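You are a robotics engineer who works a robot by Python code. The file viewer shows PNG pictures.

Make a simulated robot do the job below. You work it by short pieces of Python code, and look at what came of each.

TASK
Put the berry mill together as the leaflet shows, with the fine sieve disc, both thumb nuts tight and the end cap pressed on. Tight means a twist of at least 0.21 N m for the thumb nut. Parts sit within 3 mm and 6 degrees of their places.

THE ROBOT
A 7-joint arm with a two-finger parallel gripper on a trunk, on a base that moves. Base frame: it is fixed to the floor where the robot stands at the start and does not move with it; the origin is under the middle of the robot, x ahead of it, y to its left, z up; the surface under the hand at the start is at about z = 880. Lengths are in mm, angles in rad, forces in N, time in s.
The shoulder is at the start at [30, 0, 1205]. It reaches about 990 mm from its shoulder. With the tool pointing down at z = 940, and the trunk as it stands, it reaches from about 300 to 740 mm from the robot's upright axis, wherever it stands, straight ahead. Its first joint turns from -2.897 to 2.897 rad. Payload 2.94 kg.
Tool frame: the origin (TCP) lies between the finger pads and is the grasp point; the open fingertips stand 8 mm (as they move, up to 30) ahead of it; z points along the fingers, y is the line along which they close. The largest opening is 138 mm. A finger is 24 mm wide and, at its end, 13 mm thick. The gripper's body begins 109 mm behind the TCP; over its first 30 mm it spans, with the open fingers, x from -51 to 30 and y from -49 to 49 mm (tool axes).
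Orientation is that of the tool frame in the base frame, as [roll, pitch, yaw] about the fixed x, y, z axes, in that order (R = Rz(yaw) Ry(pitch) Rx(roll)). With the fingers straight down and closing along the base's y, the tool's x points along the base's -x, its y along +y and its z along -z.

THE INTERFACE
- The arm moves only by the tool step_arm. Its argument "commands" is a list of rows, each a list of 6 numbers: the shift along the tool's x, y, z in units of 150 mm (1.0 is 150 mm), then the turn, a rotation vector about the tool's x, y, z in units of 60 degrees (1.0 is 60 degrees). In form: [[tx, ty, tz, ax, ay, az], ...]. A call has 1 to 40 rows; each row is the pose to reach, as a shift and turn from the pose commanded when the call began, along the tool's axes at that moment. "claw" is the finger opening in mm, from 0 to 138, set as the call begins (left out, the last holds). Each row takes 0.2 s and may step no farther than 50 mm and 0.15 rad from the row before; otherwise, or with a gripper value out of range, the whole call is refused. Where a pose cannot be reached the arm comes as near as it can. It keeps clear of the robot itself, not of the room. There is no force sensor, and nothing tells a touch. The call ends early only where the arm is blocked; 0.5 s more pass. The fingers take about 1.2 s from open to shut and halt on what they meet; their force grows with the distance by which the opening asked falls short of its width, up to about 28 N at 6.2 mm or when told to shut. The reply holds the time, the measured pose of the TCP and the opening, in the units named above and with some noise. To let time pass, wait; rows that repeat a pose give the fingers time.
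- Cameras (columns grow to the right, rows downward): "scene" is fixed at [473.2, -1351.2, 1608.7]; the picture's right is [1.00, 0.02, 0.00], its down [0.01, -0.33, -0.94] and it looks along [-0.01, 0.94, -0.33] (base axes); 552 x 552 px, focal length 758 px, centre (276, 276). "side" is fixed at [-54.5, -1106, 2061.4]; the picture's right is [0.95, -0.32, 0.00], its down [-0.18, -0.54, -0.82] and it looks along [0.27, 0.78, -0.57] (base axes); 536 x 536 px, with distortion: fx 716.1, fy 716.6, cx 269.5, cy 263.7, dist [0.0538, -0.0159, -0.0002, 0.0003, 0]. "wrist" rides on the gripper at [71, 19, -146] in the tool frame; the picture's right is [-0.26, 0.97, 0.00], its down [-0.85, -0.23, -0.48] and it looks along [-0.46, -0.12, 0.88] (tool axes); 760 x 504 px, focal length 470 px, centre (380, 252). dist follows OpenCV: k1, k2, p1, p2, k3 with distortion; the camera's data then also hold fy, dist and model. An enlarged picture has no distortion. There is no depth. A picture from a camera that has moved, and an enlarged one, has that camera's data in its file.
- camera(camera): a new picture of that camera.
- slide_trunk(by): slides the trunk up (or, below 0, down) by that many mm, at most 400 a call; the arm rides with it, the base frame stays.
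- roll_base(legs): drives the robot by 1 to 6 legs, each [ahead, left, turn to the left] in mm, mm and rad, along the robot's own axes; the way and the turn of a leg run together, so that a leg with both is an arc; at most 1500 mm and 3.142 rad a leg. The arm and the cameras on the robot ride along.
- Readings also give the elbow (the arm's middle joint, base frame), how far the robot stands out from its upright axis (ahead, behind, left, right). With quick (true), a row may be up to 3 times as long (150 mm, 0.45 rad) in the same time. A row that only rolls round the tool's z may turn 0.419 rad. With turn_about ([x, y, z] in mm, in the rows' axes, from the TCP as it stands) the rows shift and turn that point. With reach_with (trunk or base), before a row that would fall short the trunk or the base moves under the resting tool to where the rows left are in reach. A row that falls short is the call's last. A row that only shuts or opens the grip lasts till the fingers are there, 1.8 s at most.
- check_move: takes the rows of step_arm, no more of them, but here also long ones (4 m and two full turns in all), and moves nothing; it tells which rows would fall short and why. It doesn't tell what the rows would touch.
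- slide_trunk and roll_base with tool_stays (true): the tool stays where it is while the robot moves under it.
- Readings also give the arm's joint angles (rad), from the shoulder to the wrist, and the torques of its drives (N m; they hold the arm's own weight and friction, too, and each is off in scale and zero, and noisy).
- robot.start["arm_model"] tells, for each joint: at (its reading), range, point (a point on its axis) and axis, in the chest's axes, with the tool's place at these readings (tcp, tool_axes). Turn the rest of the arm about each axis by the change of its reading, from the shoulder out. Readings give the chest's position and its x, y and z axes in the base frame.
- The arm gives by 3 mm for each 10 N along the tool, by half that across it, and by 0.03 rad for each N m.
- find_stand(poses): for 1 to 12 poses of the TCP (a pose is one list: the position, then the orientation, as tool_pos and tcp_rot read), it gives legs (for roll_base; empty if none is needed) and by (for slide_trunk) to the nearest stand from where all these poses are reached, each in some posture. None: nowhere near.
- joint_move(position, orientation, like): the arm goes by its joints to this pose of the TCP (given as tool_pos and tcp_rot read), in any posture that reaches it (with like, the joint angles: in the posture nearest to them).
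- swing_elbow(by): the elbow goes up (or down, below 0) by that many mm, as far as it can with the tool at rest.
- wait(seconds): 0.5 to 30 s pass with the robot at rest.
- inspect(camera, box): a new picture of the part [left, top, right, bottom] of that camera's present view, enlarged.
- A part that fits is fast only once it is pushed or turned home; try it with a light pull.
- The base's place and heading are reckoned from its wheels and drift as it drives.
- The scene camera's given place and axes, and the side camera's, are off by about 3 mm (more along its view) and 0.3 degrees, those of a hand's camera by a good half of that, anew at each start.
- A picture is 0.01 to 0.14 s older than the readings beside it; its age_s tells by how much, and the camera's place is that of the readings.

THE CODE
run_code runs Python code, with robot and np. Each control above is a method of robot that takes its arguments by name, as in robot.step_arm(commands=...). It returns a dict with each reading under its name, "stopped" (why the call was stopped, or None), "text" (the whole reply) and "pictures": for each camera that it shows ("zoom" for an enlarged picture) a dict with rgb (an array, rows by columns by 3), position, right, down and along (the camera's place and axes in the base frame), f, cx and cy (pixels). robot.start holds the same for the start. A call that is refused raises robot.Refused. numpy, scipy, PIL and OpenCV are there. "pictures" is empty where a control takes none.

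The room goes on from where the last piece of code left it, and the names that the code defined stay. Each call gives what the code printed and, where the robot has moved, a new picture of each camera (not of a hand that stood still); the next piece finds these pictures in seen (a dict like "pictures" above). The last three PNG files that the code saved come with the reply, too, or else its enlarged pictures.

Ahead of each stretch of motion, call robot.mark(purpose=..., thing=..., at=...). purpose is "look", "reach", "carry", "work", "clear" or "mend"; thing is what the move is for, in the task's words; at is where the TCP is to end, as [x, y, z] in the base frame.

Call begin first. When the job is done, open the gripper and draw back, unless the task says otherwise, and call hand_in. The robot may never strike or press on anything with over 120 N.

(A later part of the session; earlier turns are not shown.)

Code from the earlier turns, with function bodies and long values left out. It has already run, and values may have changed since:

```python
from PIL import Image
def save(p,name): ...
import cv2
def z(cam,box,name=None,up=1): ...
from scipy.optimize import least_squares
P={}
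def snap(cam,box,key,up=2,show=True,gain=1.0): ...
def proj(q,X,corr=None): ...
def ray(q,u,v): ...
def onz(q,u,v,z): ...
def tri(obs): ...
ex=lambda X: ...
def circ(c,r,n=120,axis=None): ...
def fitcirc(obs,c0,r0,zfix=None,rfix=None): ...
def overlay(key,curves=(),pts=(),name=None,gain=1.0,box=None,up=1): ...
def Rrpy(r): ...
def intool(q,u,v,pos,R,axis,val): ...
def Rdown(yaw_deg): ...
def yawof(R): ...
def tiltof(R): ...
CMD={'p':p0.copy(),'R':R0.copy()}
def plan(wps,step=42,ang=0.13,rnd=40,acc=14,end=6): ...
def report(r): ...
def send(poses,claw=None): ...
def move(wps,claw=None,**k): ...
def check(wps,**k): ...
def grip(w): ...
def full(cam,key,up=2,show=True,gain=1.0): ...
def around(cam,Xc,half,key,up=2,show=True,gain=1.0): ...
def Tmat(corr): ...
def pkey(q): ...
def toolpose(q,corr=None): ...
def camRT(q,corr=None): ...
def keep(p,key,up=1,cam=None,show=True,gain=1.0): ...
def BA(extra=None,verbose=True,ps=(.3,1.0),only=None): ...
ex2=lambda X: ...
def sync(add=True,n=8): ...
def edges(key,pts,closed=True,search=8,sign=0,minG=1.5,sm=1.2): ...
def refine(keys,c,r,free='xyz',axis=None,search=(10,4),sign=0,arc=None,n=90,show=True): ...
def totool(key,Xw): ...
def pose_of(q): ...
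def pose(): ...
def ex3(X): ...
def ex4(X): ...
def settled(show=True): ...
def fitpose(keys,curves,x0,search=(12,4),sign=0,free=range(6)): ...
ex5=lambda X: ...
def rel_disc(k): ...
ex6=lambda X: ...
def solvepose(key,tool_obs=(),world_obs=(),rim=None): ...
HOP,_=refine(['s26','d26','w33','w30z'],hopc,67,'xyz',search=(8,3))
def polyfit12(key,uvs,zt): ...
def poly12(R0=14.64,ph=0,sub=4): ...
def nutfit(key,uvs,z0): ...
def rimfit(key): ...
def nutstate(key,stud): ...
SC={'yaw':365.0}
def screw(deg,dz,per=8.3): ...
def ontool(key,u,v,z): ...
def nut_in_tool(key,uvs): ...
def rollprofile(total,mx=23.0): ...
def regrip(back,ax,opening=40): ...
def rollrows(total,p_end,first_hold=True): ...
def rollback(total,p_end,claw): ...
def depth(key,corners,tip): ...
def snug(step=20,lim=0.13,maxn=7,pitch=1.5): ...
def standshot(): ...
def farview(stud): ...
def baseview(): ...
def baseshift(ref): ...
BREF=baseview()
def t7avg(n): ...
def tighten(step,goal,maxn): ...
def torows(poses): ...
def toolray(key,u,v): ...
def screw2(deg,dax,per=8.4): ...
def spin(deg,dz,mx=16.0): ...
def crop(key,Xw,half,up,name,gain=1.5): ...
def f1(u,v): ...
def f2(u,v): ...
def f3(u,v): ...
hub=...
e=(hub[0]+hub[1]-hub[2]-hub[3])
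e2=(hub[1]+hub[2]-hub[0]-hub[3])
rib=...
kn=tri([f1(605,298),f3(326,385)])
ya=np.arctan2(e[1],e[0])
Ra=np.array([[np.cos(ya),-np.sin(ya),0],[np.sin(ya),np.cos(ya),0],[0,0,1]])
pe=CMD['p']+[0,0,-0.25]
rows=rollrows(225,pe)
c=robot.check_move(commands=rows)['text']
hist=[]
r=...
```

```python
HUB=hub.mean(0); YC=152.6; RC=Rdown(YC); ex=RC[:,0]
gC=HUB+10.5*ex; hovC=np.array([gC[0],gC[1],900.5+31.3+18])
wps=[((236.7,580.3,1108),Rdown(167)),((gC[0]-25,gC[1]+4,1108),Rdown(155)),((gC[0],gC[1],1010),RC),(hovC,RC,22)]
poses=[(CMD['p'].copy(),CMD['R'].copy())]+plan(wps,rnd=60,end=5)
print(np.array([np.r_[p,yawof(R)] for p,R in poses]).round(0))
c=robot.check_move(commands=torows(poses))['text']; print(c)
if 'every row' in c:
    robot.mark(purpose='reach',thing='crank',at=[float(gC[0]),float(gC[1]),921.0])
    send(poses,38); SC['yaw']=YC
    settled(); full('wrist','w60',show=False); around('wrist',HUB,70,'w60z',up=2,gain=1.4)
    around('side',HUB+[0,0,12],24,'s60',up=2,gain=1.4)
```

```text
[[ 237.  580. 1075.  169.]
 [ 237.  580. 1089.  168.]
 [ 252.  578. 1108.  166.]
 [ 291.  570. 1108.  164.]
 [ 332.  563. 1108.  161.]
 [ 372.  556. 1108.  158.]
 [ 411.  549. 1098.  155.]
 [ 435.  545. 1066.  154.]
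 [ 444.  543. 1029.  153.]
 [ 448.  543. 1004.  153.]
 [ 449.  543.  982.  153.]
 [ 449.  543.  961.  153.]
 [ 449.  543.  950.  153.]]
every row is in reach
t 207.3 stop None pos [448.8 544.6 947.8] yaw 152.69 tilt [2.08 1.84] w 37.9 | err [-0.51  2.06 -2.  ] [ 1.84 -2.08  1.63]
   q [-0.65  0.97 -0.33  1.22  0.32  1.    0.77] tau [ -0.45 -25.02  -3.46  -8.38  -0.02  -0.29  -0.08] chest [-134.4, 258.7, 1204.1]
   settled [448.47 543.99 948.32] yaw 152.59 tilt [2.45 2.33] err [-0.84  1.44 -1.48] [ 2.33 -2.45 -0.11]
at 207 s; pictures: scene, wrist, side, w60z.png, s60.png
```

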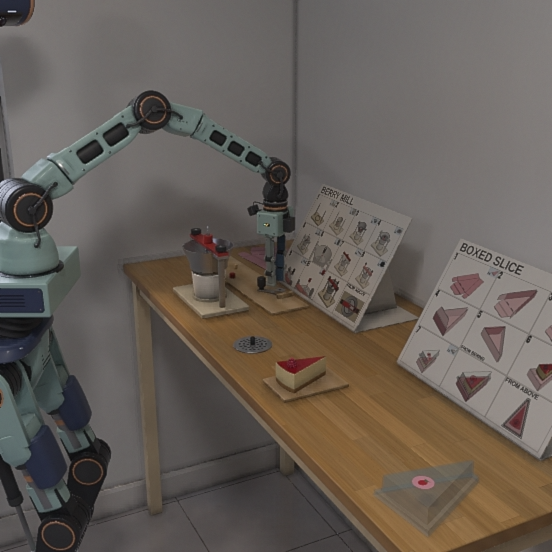

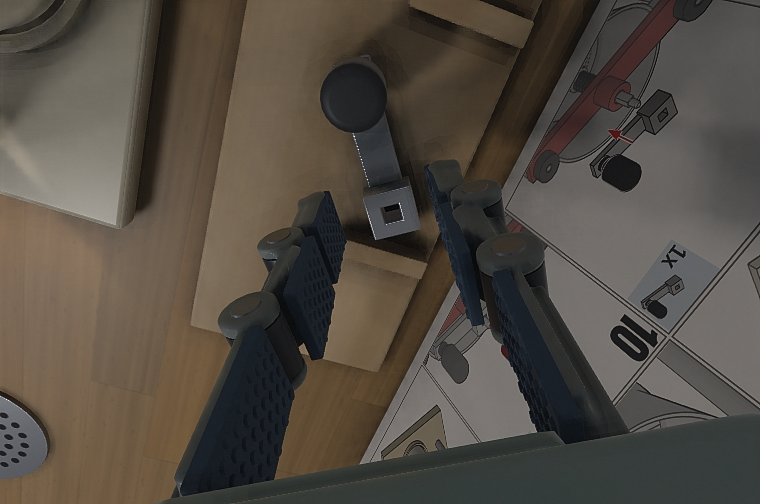

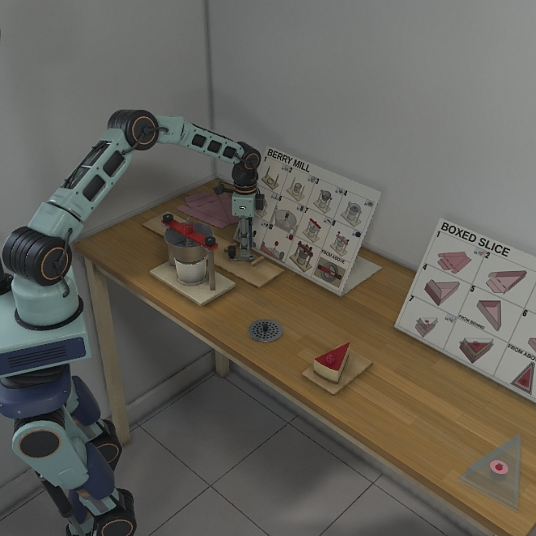

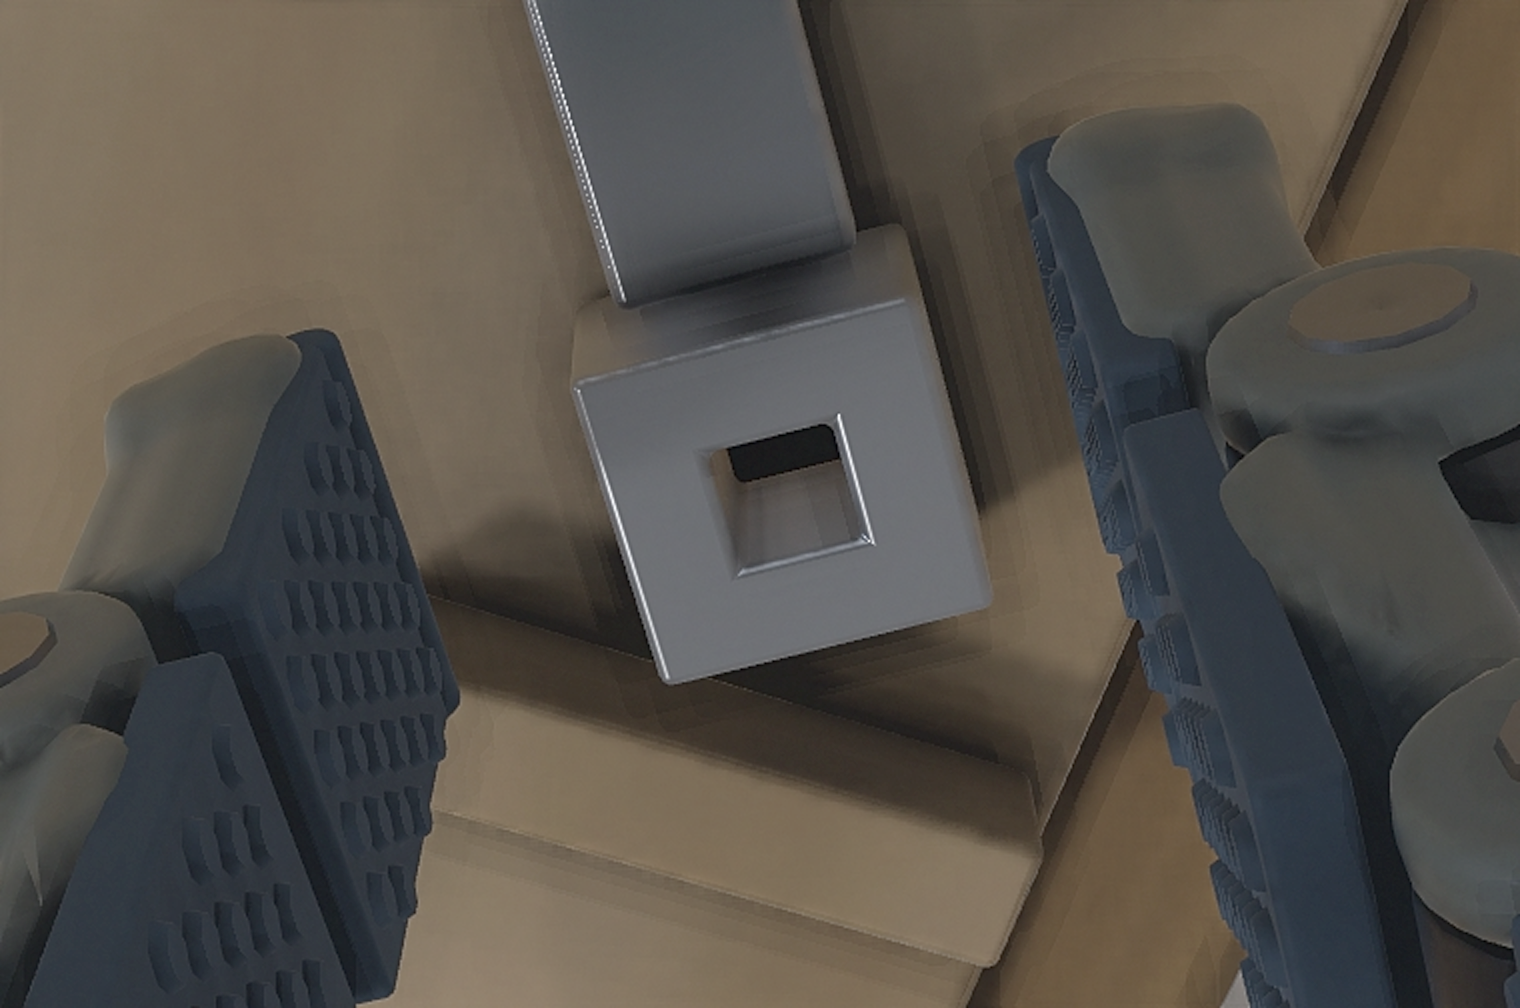

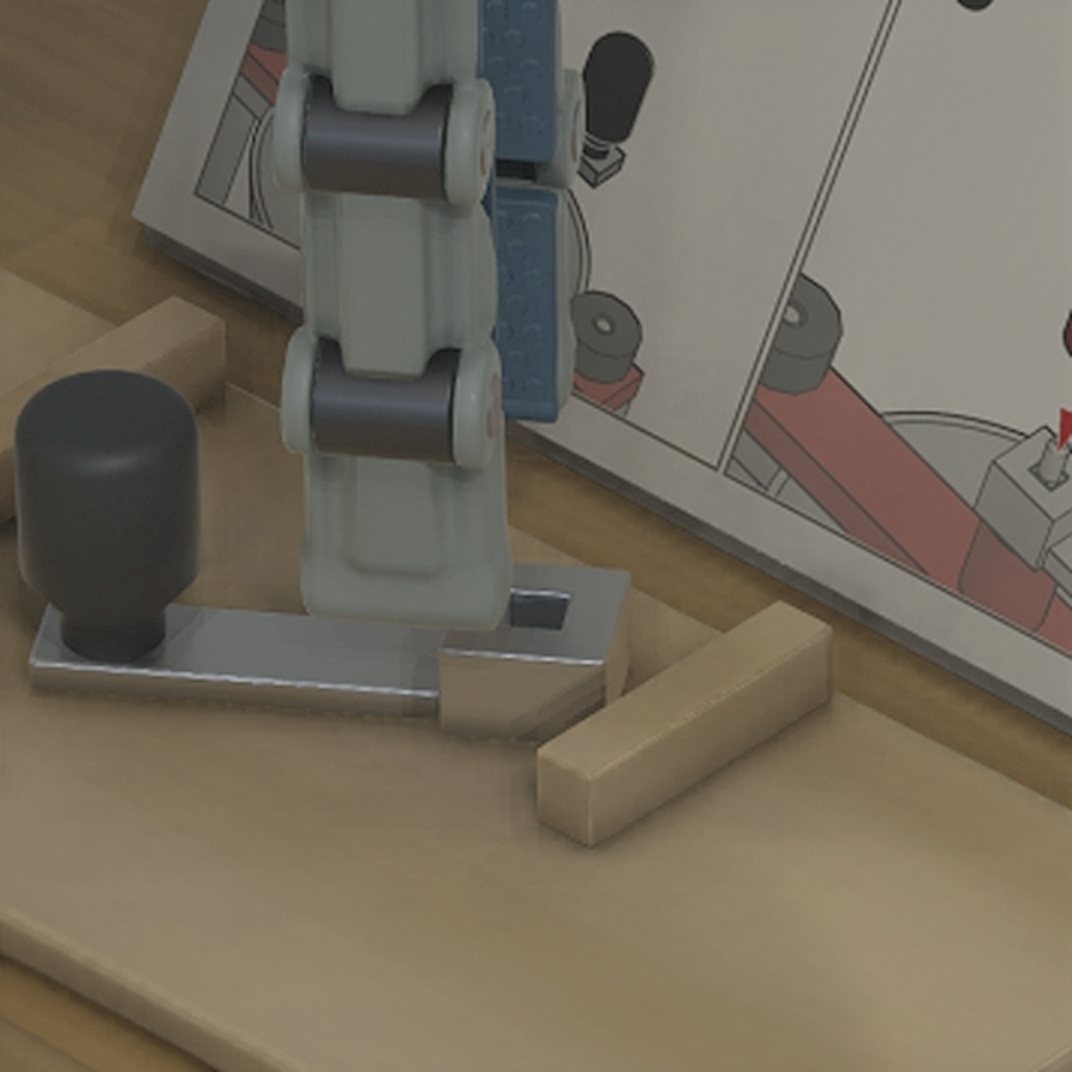

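```python
def hubfit(key,cs,side=21.6):
    M=np.array([[1,-1],[1,1],[-1,1],[-1,-1]])*side/2
    def res(x):
        c,s_=np.cos(x[3]),np.sin(x[3]); Q=M@np.array([[c,s_],[-s_,c]])+x[:2]
        return np.concatenate([ontool(key,*uv,x[2])[:2]-q for uv,q in zip(cs,Q) if uv is not None])
    r=least_squares(res,[-10,0,40,0]); print('hub in tool',r.x[:3],'rot deg %.2f'%np.degrees(r.x[3]),'rms %.2f'%np.sqrt(np.mean(r.fun**2))); return r.x
cs60=[(573,388),(915,297),(992,604),(666,686)]
for sd in (21.3,21.6,22): x=hubfit('w60z',cs60,sd)
print('by side view',totool('w60z',tri([('w60z',786,497),('s60',535,611)])), tri([('w60z',786,497),('s60',535,611)]))
print('hole',[ontool('w60z',*uv,48)[:2] for uv in [(706,455),(836,420),(868,541),(740,573)]])
print('rib',[ontool('w60z',*uv,50.3)[:2] for uv in [(1041,850),(460,695)]])
sh=np.array([276,506.5,1073.])
around('scene',sh,9,'cS',up=2,gain=1.4); around('side',sh,9,'sS',up=2,gain=1.4)
```

```text
hub in tool [-11.6    0.88  46.72] rot deg -0.27 rms 0.09
hub in tool [-12.78   0.64  49.43] rot deg -0.27 rms 0.10
hub in tool [-14.34   0.32  53.05] rot deg -0.27 rms 0.10
by side view [-11.92   0.53  48.64] [459.41 539.08 899.7 ]
hole [array([-8.07, -3.33]), array([-7.92,  5.02]), array([-16.38,   4.97]), array([-16.42,  -3.36])]
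rib [array([-42.43,  10.56]), array([-21.14, -23.46])]
at 207 s; pictures: cS.png, sS.png
```

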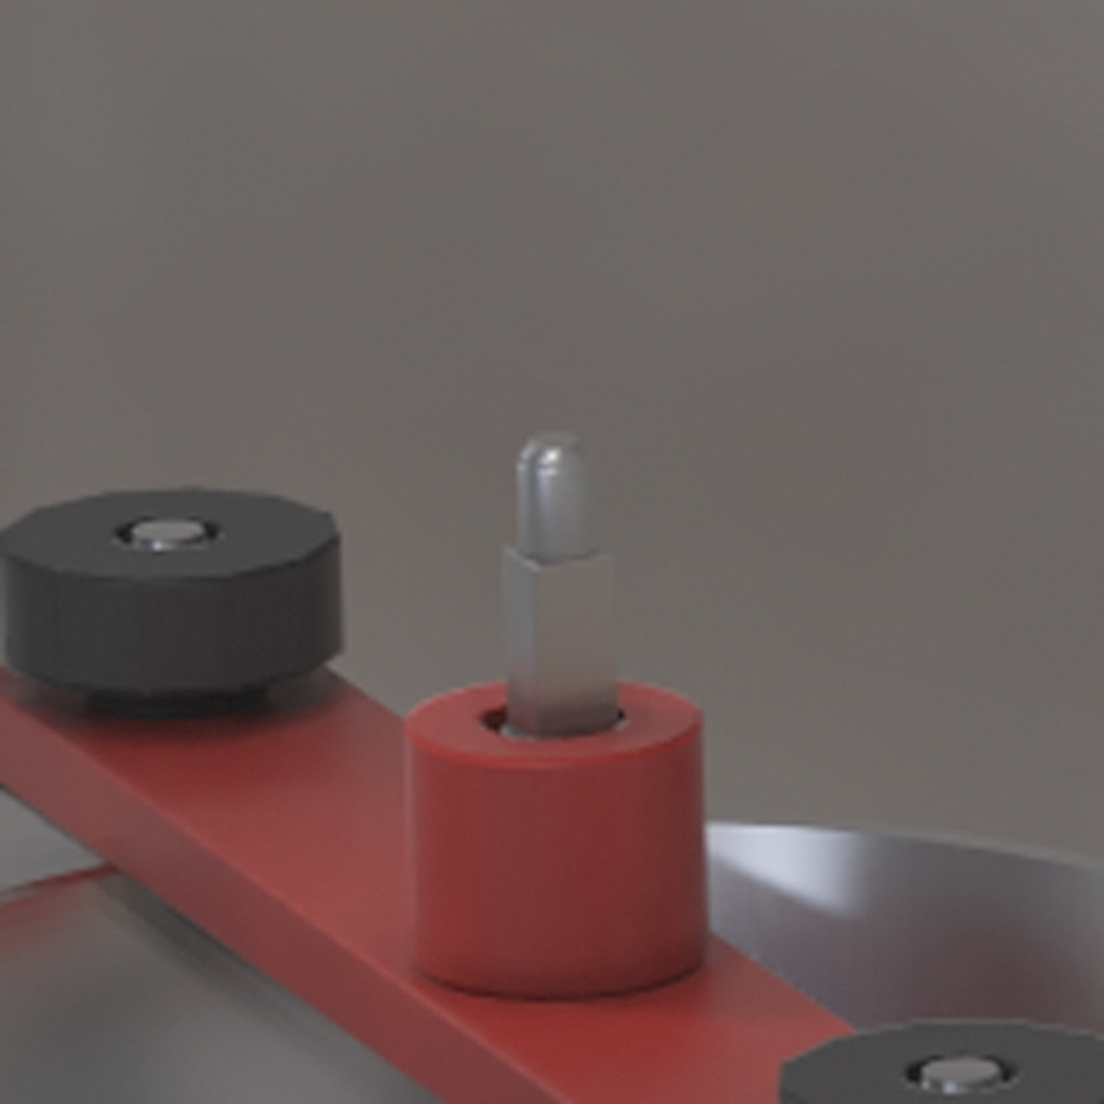

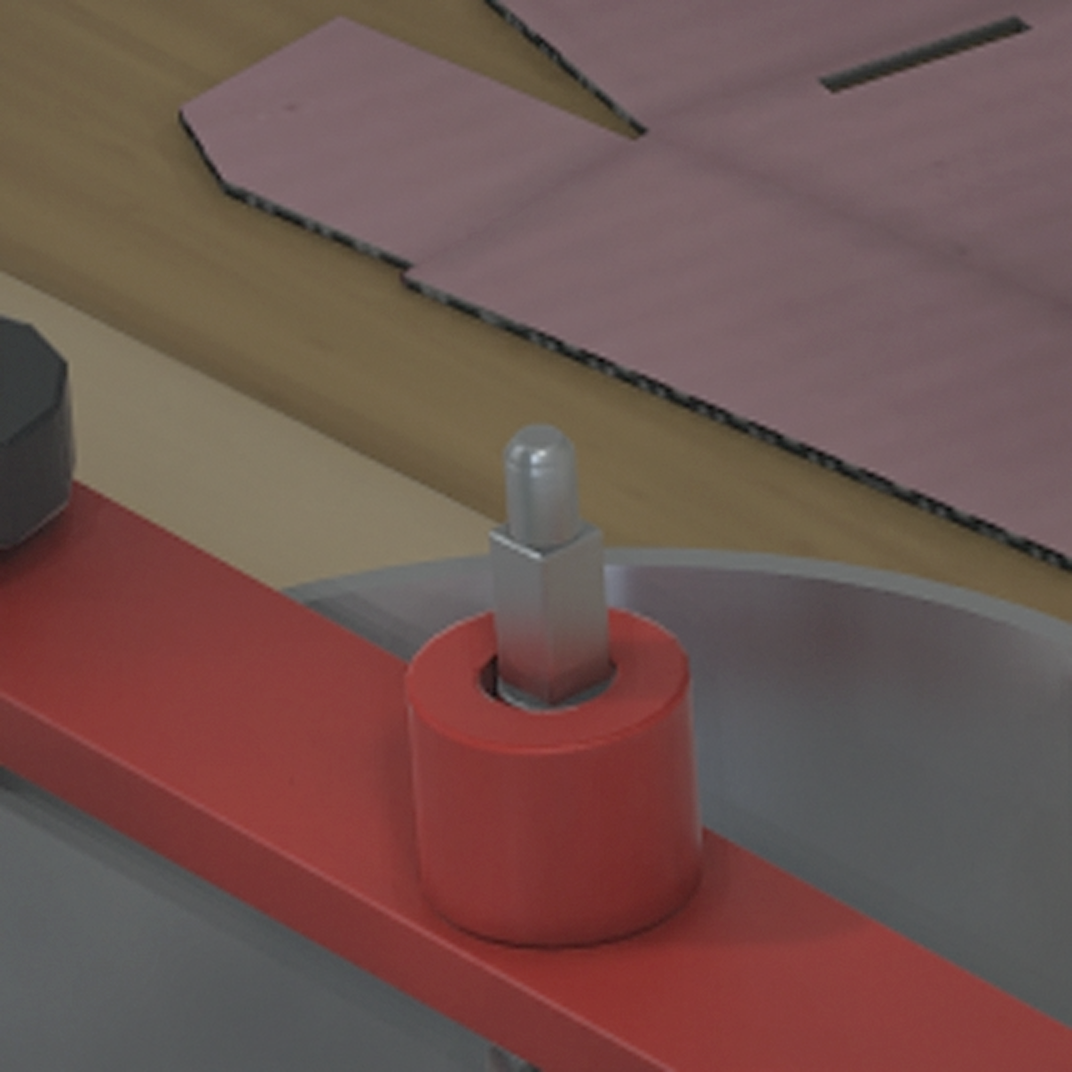

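```python
def sq(x,k):
    a=np.radians(x[3])+np.pi/4+k*np.pi/2; return np.array([x[0]+x[4]/2**.5*np.cos(a),x[1]+x[4]/2**.5*np.sin(a),x[2]])
obs=[('cS',1,503,548),('cS',2,538,568),('cS',3,612,556),('sS',1,489,534),('sS',2,540,562),('sS',3,601,531)]
r=least_squares(lambda x:np.concatenate([proj(k,sq(x,j))-[u,v] for k,j,u,v in obs]),[276,506,1074.5,28,7]); print('square',r.x,r.fun.round(1))
print('tip',tri([('cS',552,437),('sS',538,434)]),'boss top',tri([('cS',554,722),('sS',548,677)]),'studs',tri([('cS',167,531),('sB2',268,269)]) )
d=np.array([-0.7,0.35,27.0]); 
move([(CMD['p']+RC@d,Rdown(152.8))],step=14,end=4)
grip(0); settled(); around('wrist',HUB,70,'w61z',up=2,gain=1.4); around('side',HUB+[0,0,12],24,'s61',up=2,gain=1.4)
```

```text
square [ 275.72  506.3  1074.26   28.74    6.61] [-0.3  0.5 -2.4  0.6 -0.   1.6  0.1 -0.9  2.5 -1.6 -0.3 -0.8]
tip [ 275.66  505.95 1083.99] boss top [ 275.02  506.   1060.28] studs [ 227.42  670.06 1031.67]
t 208.4 stop None pos [449.9 542.4 921.6] yaw 152.69 tilt [2.08 1.84] w 37.9 | err [-0.19 -0.13 -1.2 ] [ 1.85 -2.08 -1.86]
   q [-0.64  1.01 -0.31  1.21  0.33  0.96  0.76] tau [ -0.1  -24.79  -3.43  -8.52   0.07  -0.29  -0.07] chest [-134.5, 258.7, 1204.1]
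t 209.1 stop None pos [449.9 542.4 921.3] yaw 152.69 tilt [2.08 1.84] w 21.8 | err [-0.19 -0.13 -1.5 ] [ 1.85 -2.08 -1.86]
   q [-0.64  1.01 -0.31  1.21  0.33  0.96  0.76] tau [ -0.07 -24.56  -3.44  -8.87  -0.07  -0.13   0.01] chest [-134.4, 258.7, 1204.1]
   settled [450.8  543.2  921.14] yaw 152.63 tilt [4.53 2.21] err [ 0.71  0.67 -1.66] [ 2.22 -4.52 -3.02]
at 209 s; pictures: scene, wrist, side, w61z.png, s61.png
```

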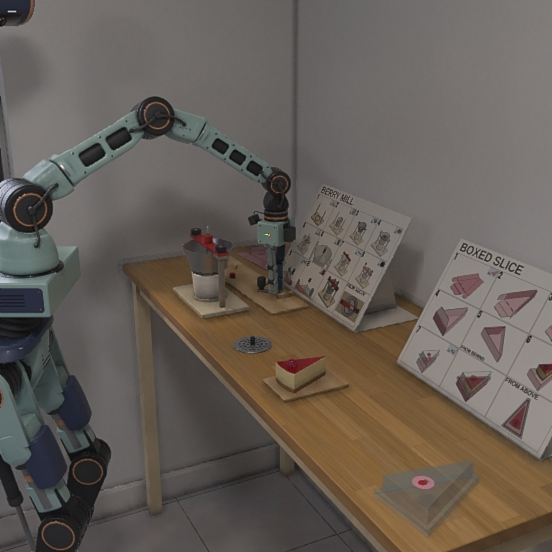

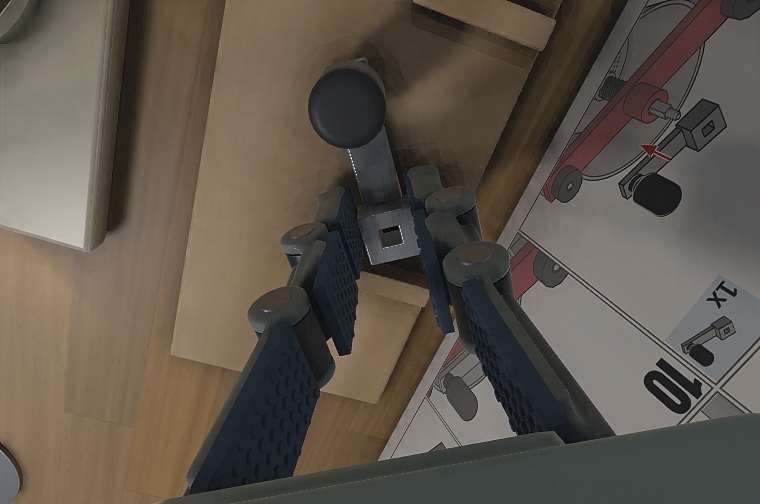

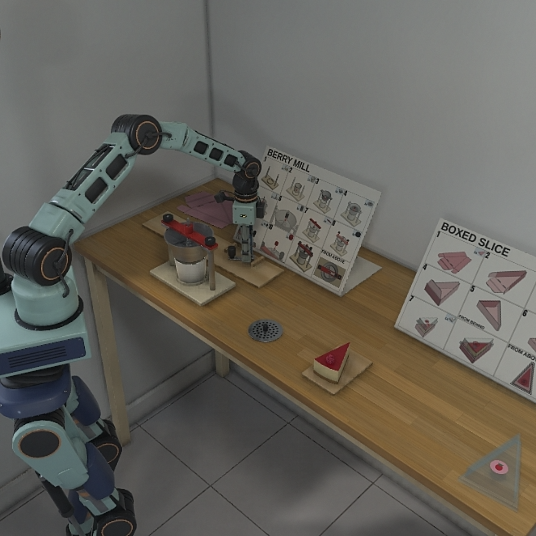

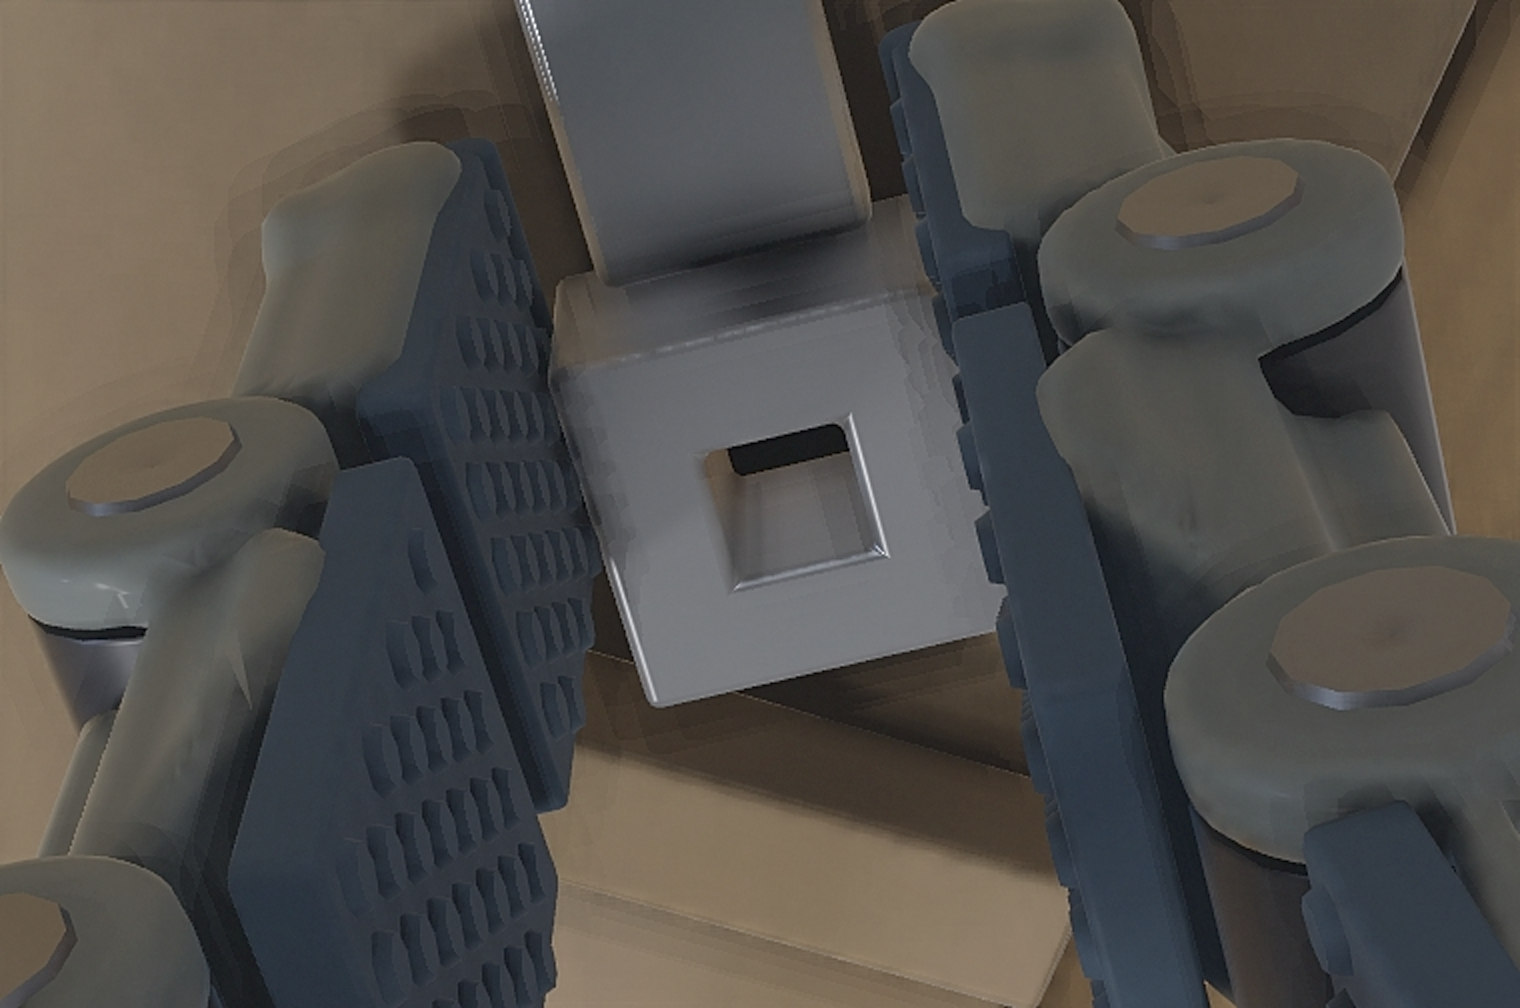

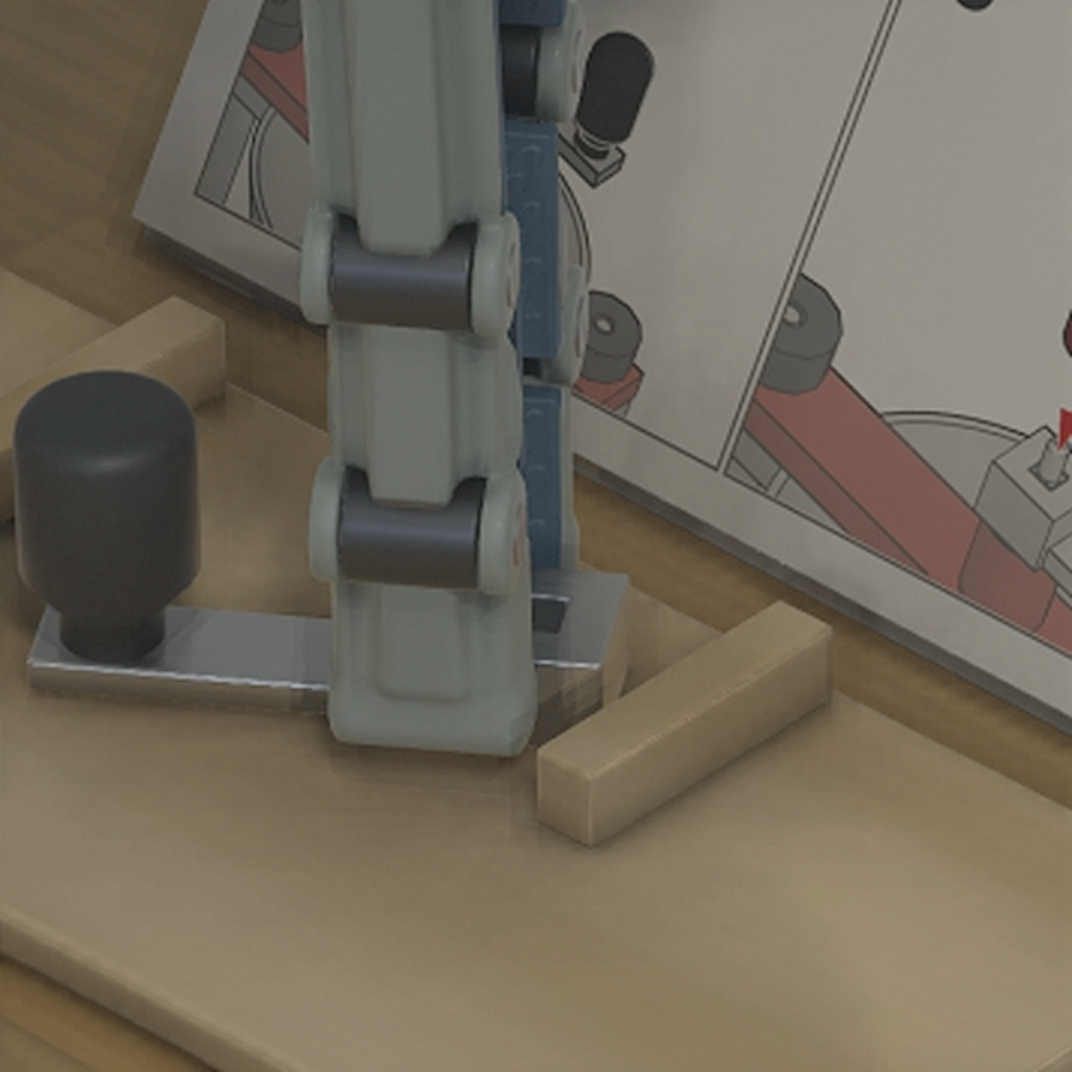

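```python
hc=[(704,456),(850,417),(886,553),(737,588)]
for z in (20.5,21.3,22): 
    h=np.array([ontool('w61z',*uv,z) for uv in hc]); print(z,h.mean(0),np.linalg.norm(h[0]-h[1]),np.linalg.norm(h[1]-h[2]),'hub corner',ontool('w61z',651,709,z)-h.mean(0))
hub_t=np.array([ontool('w61z',*uv,21.3) for uv in hc]).mean(0)
SH=np.array([275.7,506.2,1084.0]); RS=Rdown(118.7)
tS=SH-RS@np.array([hub_t[0],hub_t[1],0]); hovS=np.array([tS[0],tS[1],1084+6+14+21.3])
p0=CMD['p']
wps=[((p0[0]-2,p0[1],1060),Rdown(148)),((345,526,1146),Rdown(126)),((hovS[0],hovS[1],1146),RS),(hovS,RS,12)]
poses=plan(wps,rnd=70,end=4); print(np.array([np.r_[p,yawof(R)] for p,R in poses]).round(0))
c=robot.check_move(commands=torows(poses))['text']; print(c)
if 'every row' in c:
    robot.mark(purpose='carry',thing='crank',at=[float(tS[0]),float(tS[1]),1095.6])
    send(poses); settled(); full('wrist','w62',show=False); snap('wrist',[310,165,470,305],'w62z')
    around('scene',sh+[0,0,12],11,'c62',up=2,gain=1.4); around('side',sh+[0,0,12],11,'s62',up=2,gain=1.4)
```

```text
20.5 [-9.75  0.35 20.5 ] 8.260795715028628 8.58024852056481 hub corner [-10.44 -11.11   0.  ]
21.3 [-10.14   0.27  21.3 ] 8.300477053642613 8.62146437418013 hub corner [-10.49 -11.17   0.  ]
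22 [-10.48   0.19  22.  ] 8.33519822492985 8.657528246093529 hub corner [-10.54 -11.21  -0.  ]
[[ 450.  543.  937.  152.]
 [ 450.  543.  963.  151.]
 [ 449.  542. 1001.  150.]
 [ 441.  541. 1041.  149.]
 [ 422.  538. 1076.  143.]
 [ 395.  534. 1105.  137.]
 [ 364.  529. 1130.  130.]
 [ 327.  523. 1144.  124.]
 [ 294.  519. 1146.  121.]
 [ 275.  516. 1145.  119.]
 [ 271.  515. 1134.  119.]
 [ 271.  515. 1125.  119.]]
every row is in reach
t 211.9 stop None pos [ 270.3  516.2 1125.1] yaw 118.95 tilt [-3.93 -4.46] w 21.8 | err [-0.3   1.24 -0.2 ] [-4.45  3.94  4.29]
   q [-1.04  0.33 -0.55  1.8   0.19  1.07  1.5 ] tau [ -0.41 -15.64  -2.69  -9.58  -0.04  -0.17   0.02] chest [-136.0, 259.7, 1205.3]
   settled [ 271.2   513.07 1125.07] yaw 119.00 tilt [-1.96 -5.56] err [ 0.6  -1.89 -0.23] [-5.56  1.97  5.2 ]
at 212 s; pictures: scene, wrist, side, w62z.png, c62.png, s62.png
```

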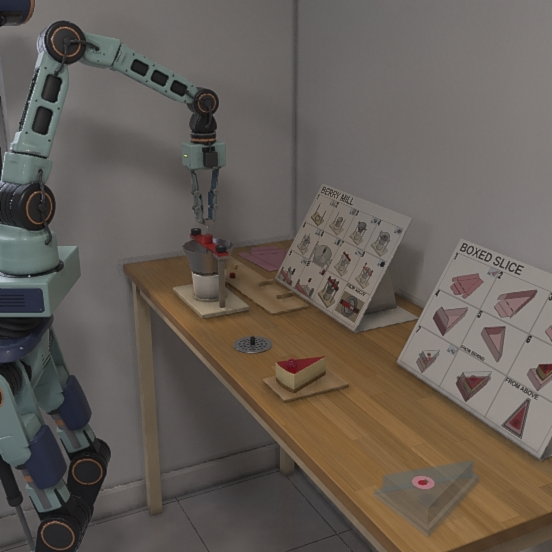

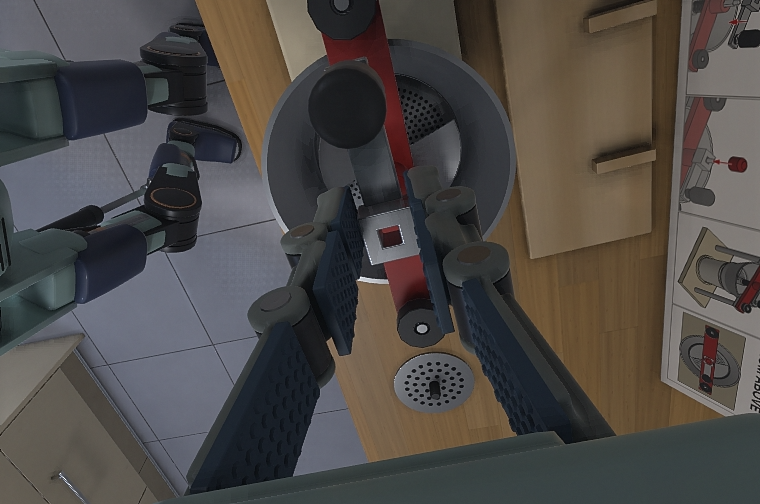

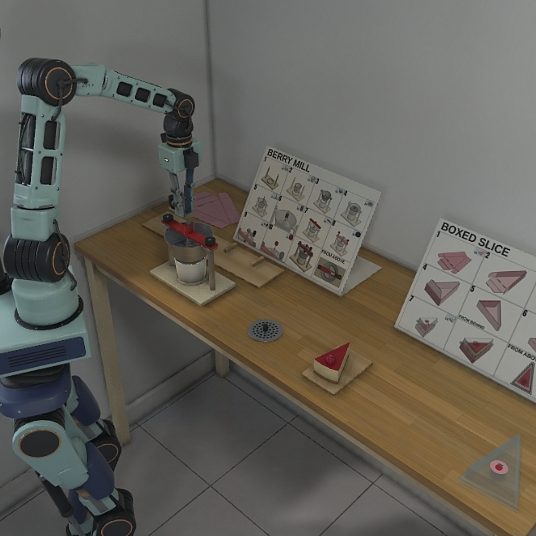

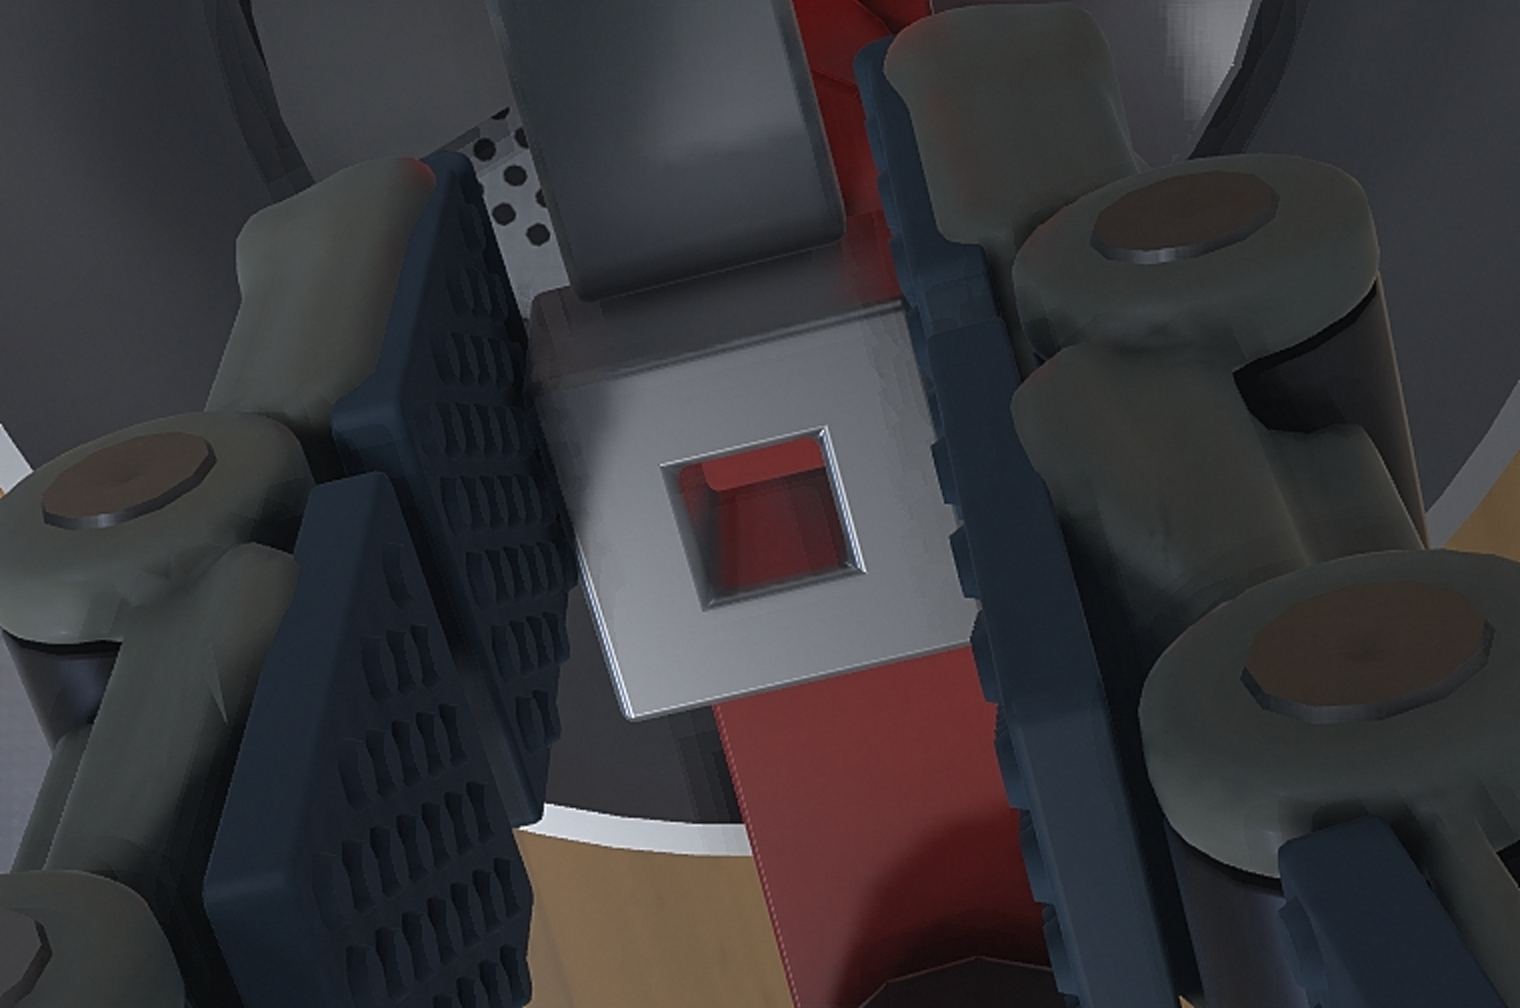

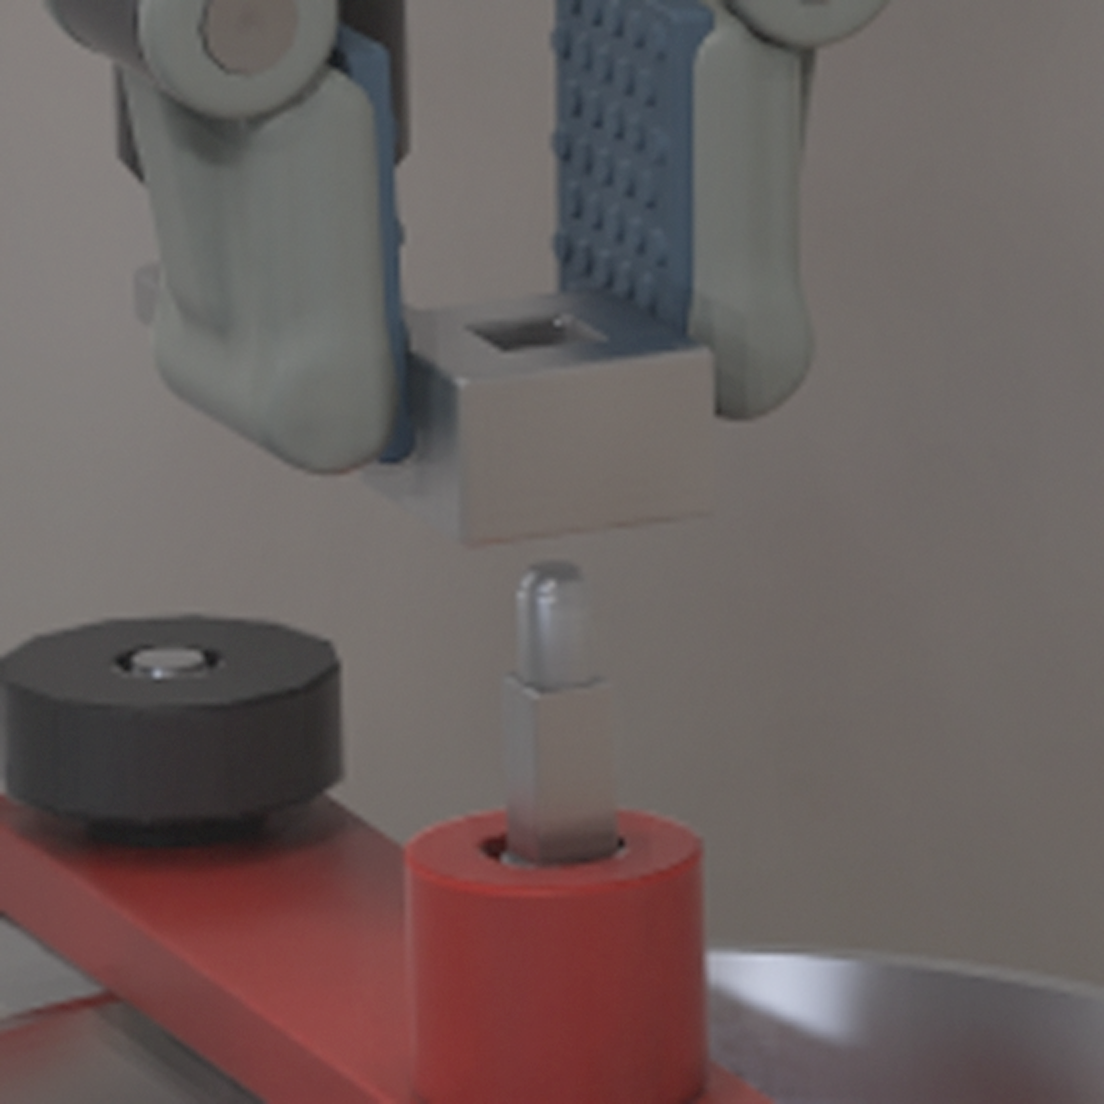

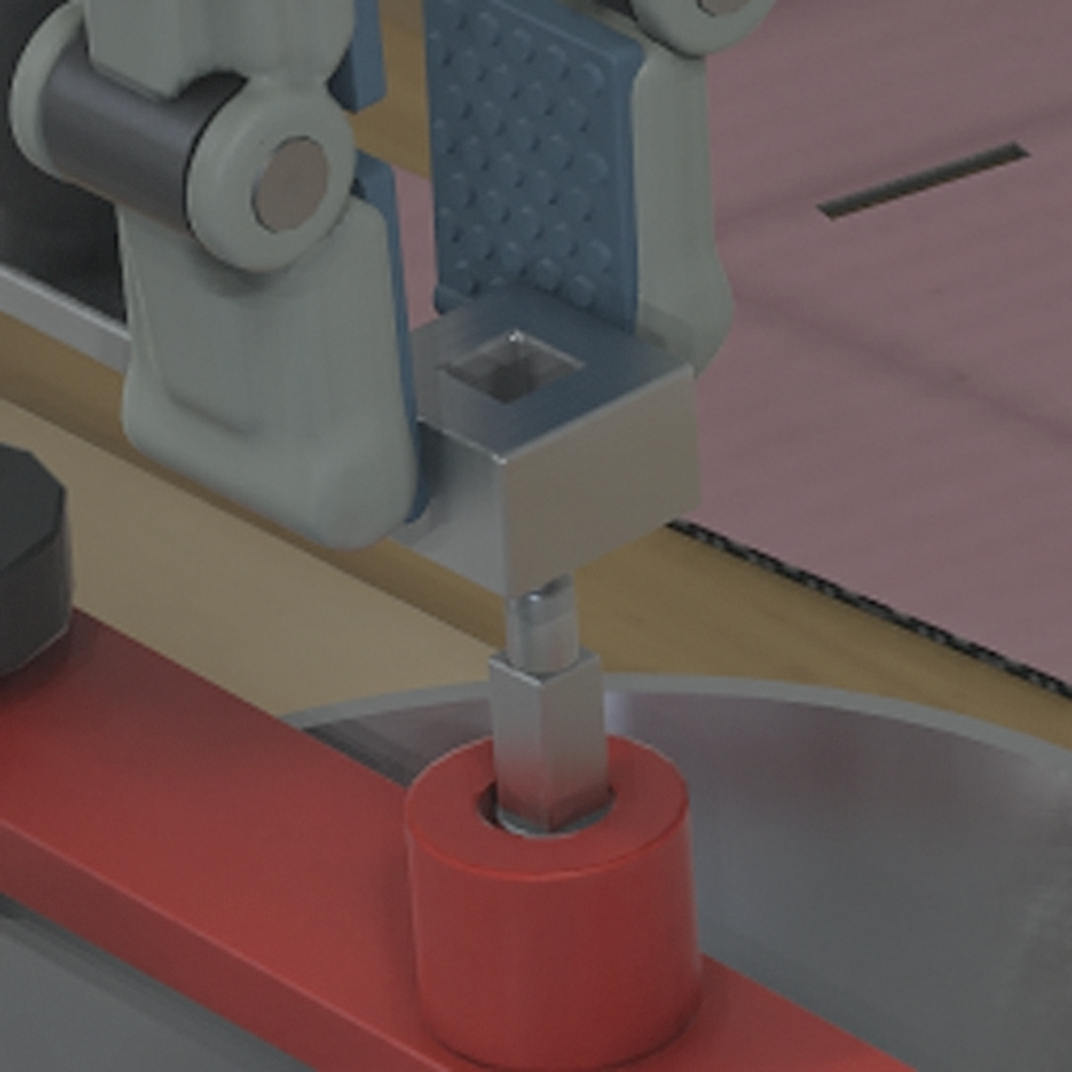

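```python
h=np.array([ontool('w62z',*uv,21.3) for uv in [(659,465),(828,425),(867,573),(703,612)]]); print('hole in tool',h.mean(0)); hub_t=h.mean(0)
def hubstate(key):
    c,n=rimfit(key); p,R=toolpose(P[key]); ht=p+R@hub_t+(HOP-c); print('by rim: hole top',ht,'inl',n,'c-HOP',c-HOP); return ht
ht=hubstate('w62')
print('fixed: hole top',tri([('c62',535,333),('s62',511,368)]),'tip',tri([('c62',552,566),('s62',538,562)]))
print('proj of rim estimate',proj('c62',ht),proj('s62',ht))
# shaft tip from hand pictures, relative to the rim
for k in ['n2c','n2d','n1e','n1d']:
    c,n=rimfit(k); P[k]['_off']=HOP-c; print(k,n,HOP-c,proj(k,SH-(HOP-c)))
ims=[]
for k in ['n2c','n2d','n1e','n1d']:
    u,v=proj(k,SH-P[k]['_off']); u,v=int(u),int(v); P[k]['_o']=(u-45,v-45)
    im=P[k]['rgb'][v-45:v+45,u-45:u+45]; im=(255*(im/255.)**(1/1.3)).astype(np.uint8)
    ims.append(cv2.resize(im,None,fx=6,fy=6,interpolation=cv2.INTER_CUBIC))
Image.fromarray(np.vstack([np.hstack(ims[:2]),np.hstack(ims[2:])])).save('cmp.png')
```

```text
hole in tool [-10.13  -0.    21.3 ]
by rim: hole top [ 274.52  506.37 1103.82] inl 44 c-HOP [ 1.54 -2.27 -0.01]
fixed: hole top [ 274.79  505.91 1102.97] tip [ 275.69  505.63 1083.99]
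proj of rim estimate [530.37 322.63] [506.97 355.54]
n2c 48 [-0.01  0.37 -0.58] [1293.09  412.49]
n2d 42 [-0.59  1.1  -0.28] [266.6  258.29]
n1e 39 [-0.84  1.1  -0.17] [250.58 255.79]
n1d 43 [-1.4   0.83  0.75] [1304.66  409.62]
at 212 s; pictures: cmp.png
```

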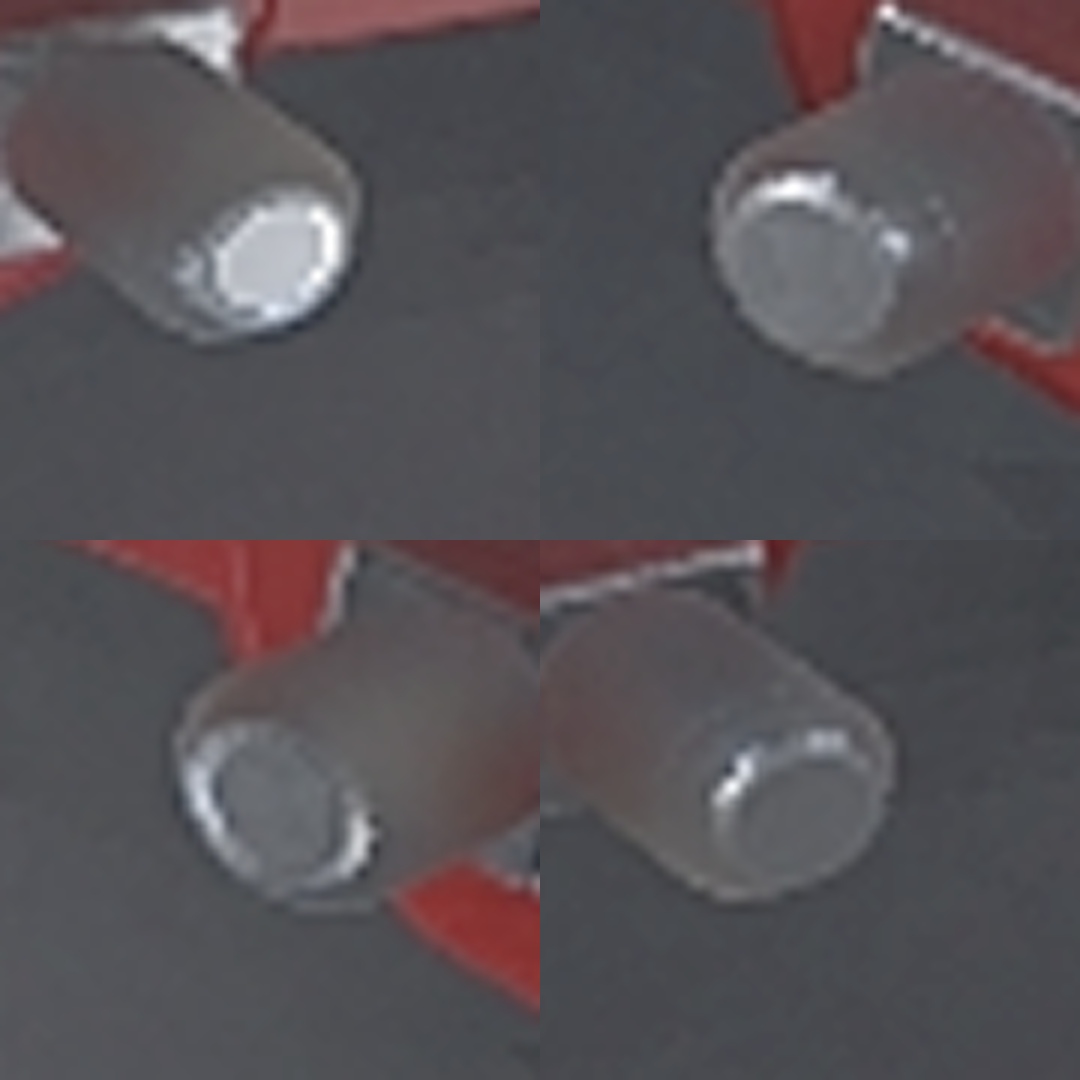

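```python
hub_t=np.array([ontool('w62z',*uv,22.0) for uv in [(659,465),(828,425),(867,573),(703,612)]]).mean(0)
c0=CMD['p']+np.array([0.55,0.0,0]); RS=Rdown(118.5)
send([(c0+[0,0,-dz],RS) for dz in (2.5,6,10,12.5)])
full('wrist','w63',show=False); snap('wrist',[310,165,470,305],'w63z'); ht=hubstate('w63')
around('scene',sh+[0,0,12],11,'c63',up=2,gain=1.4); around('side',sh+[0,0,12],11,'s63',up=2,gain=1.4)
```

```text
t 213.1 stop None pos [ 271.4  516.8 1112.7] yaw 118.32 tilt [ 5.6  -4.93] w 21.8 | err [ 0.25  1.84 -0.1 ] [-4.92 -5.61 -3.21]
   q [-1.04  0.34 -0.55  1.82  0.19  1.03  1.51] tau [  0.44 -14.58  -2.96  -9.87   0.07  -0.07  -0.02] chest [-136.1, 259.7, 1205.3]
by rim: hole top [ 275.33  506.88 1090.44] inl 54 c-HOP [ 0.27 -1.44  1.2 ]
at 213 s; pictures: scene, wrist, side, w63z.png, c63.png, s63.png
```

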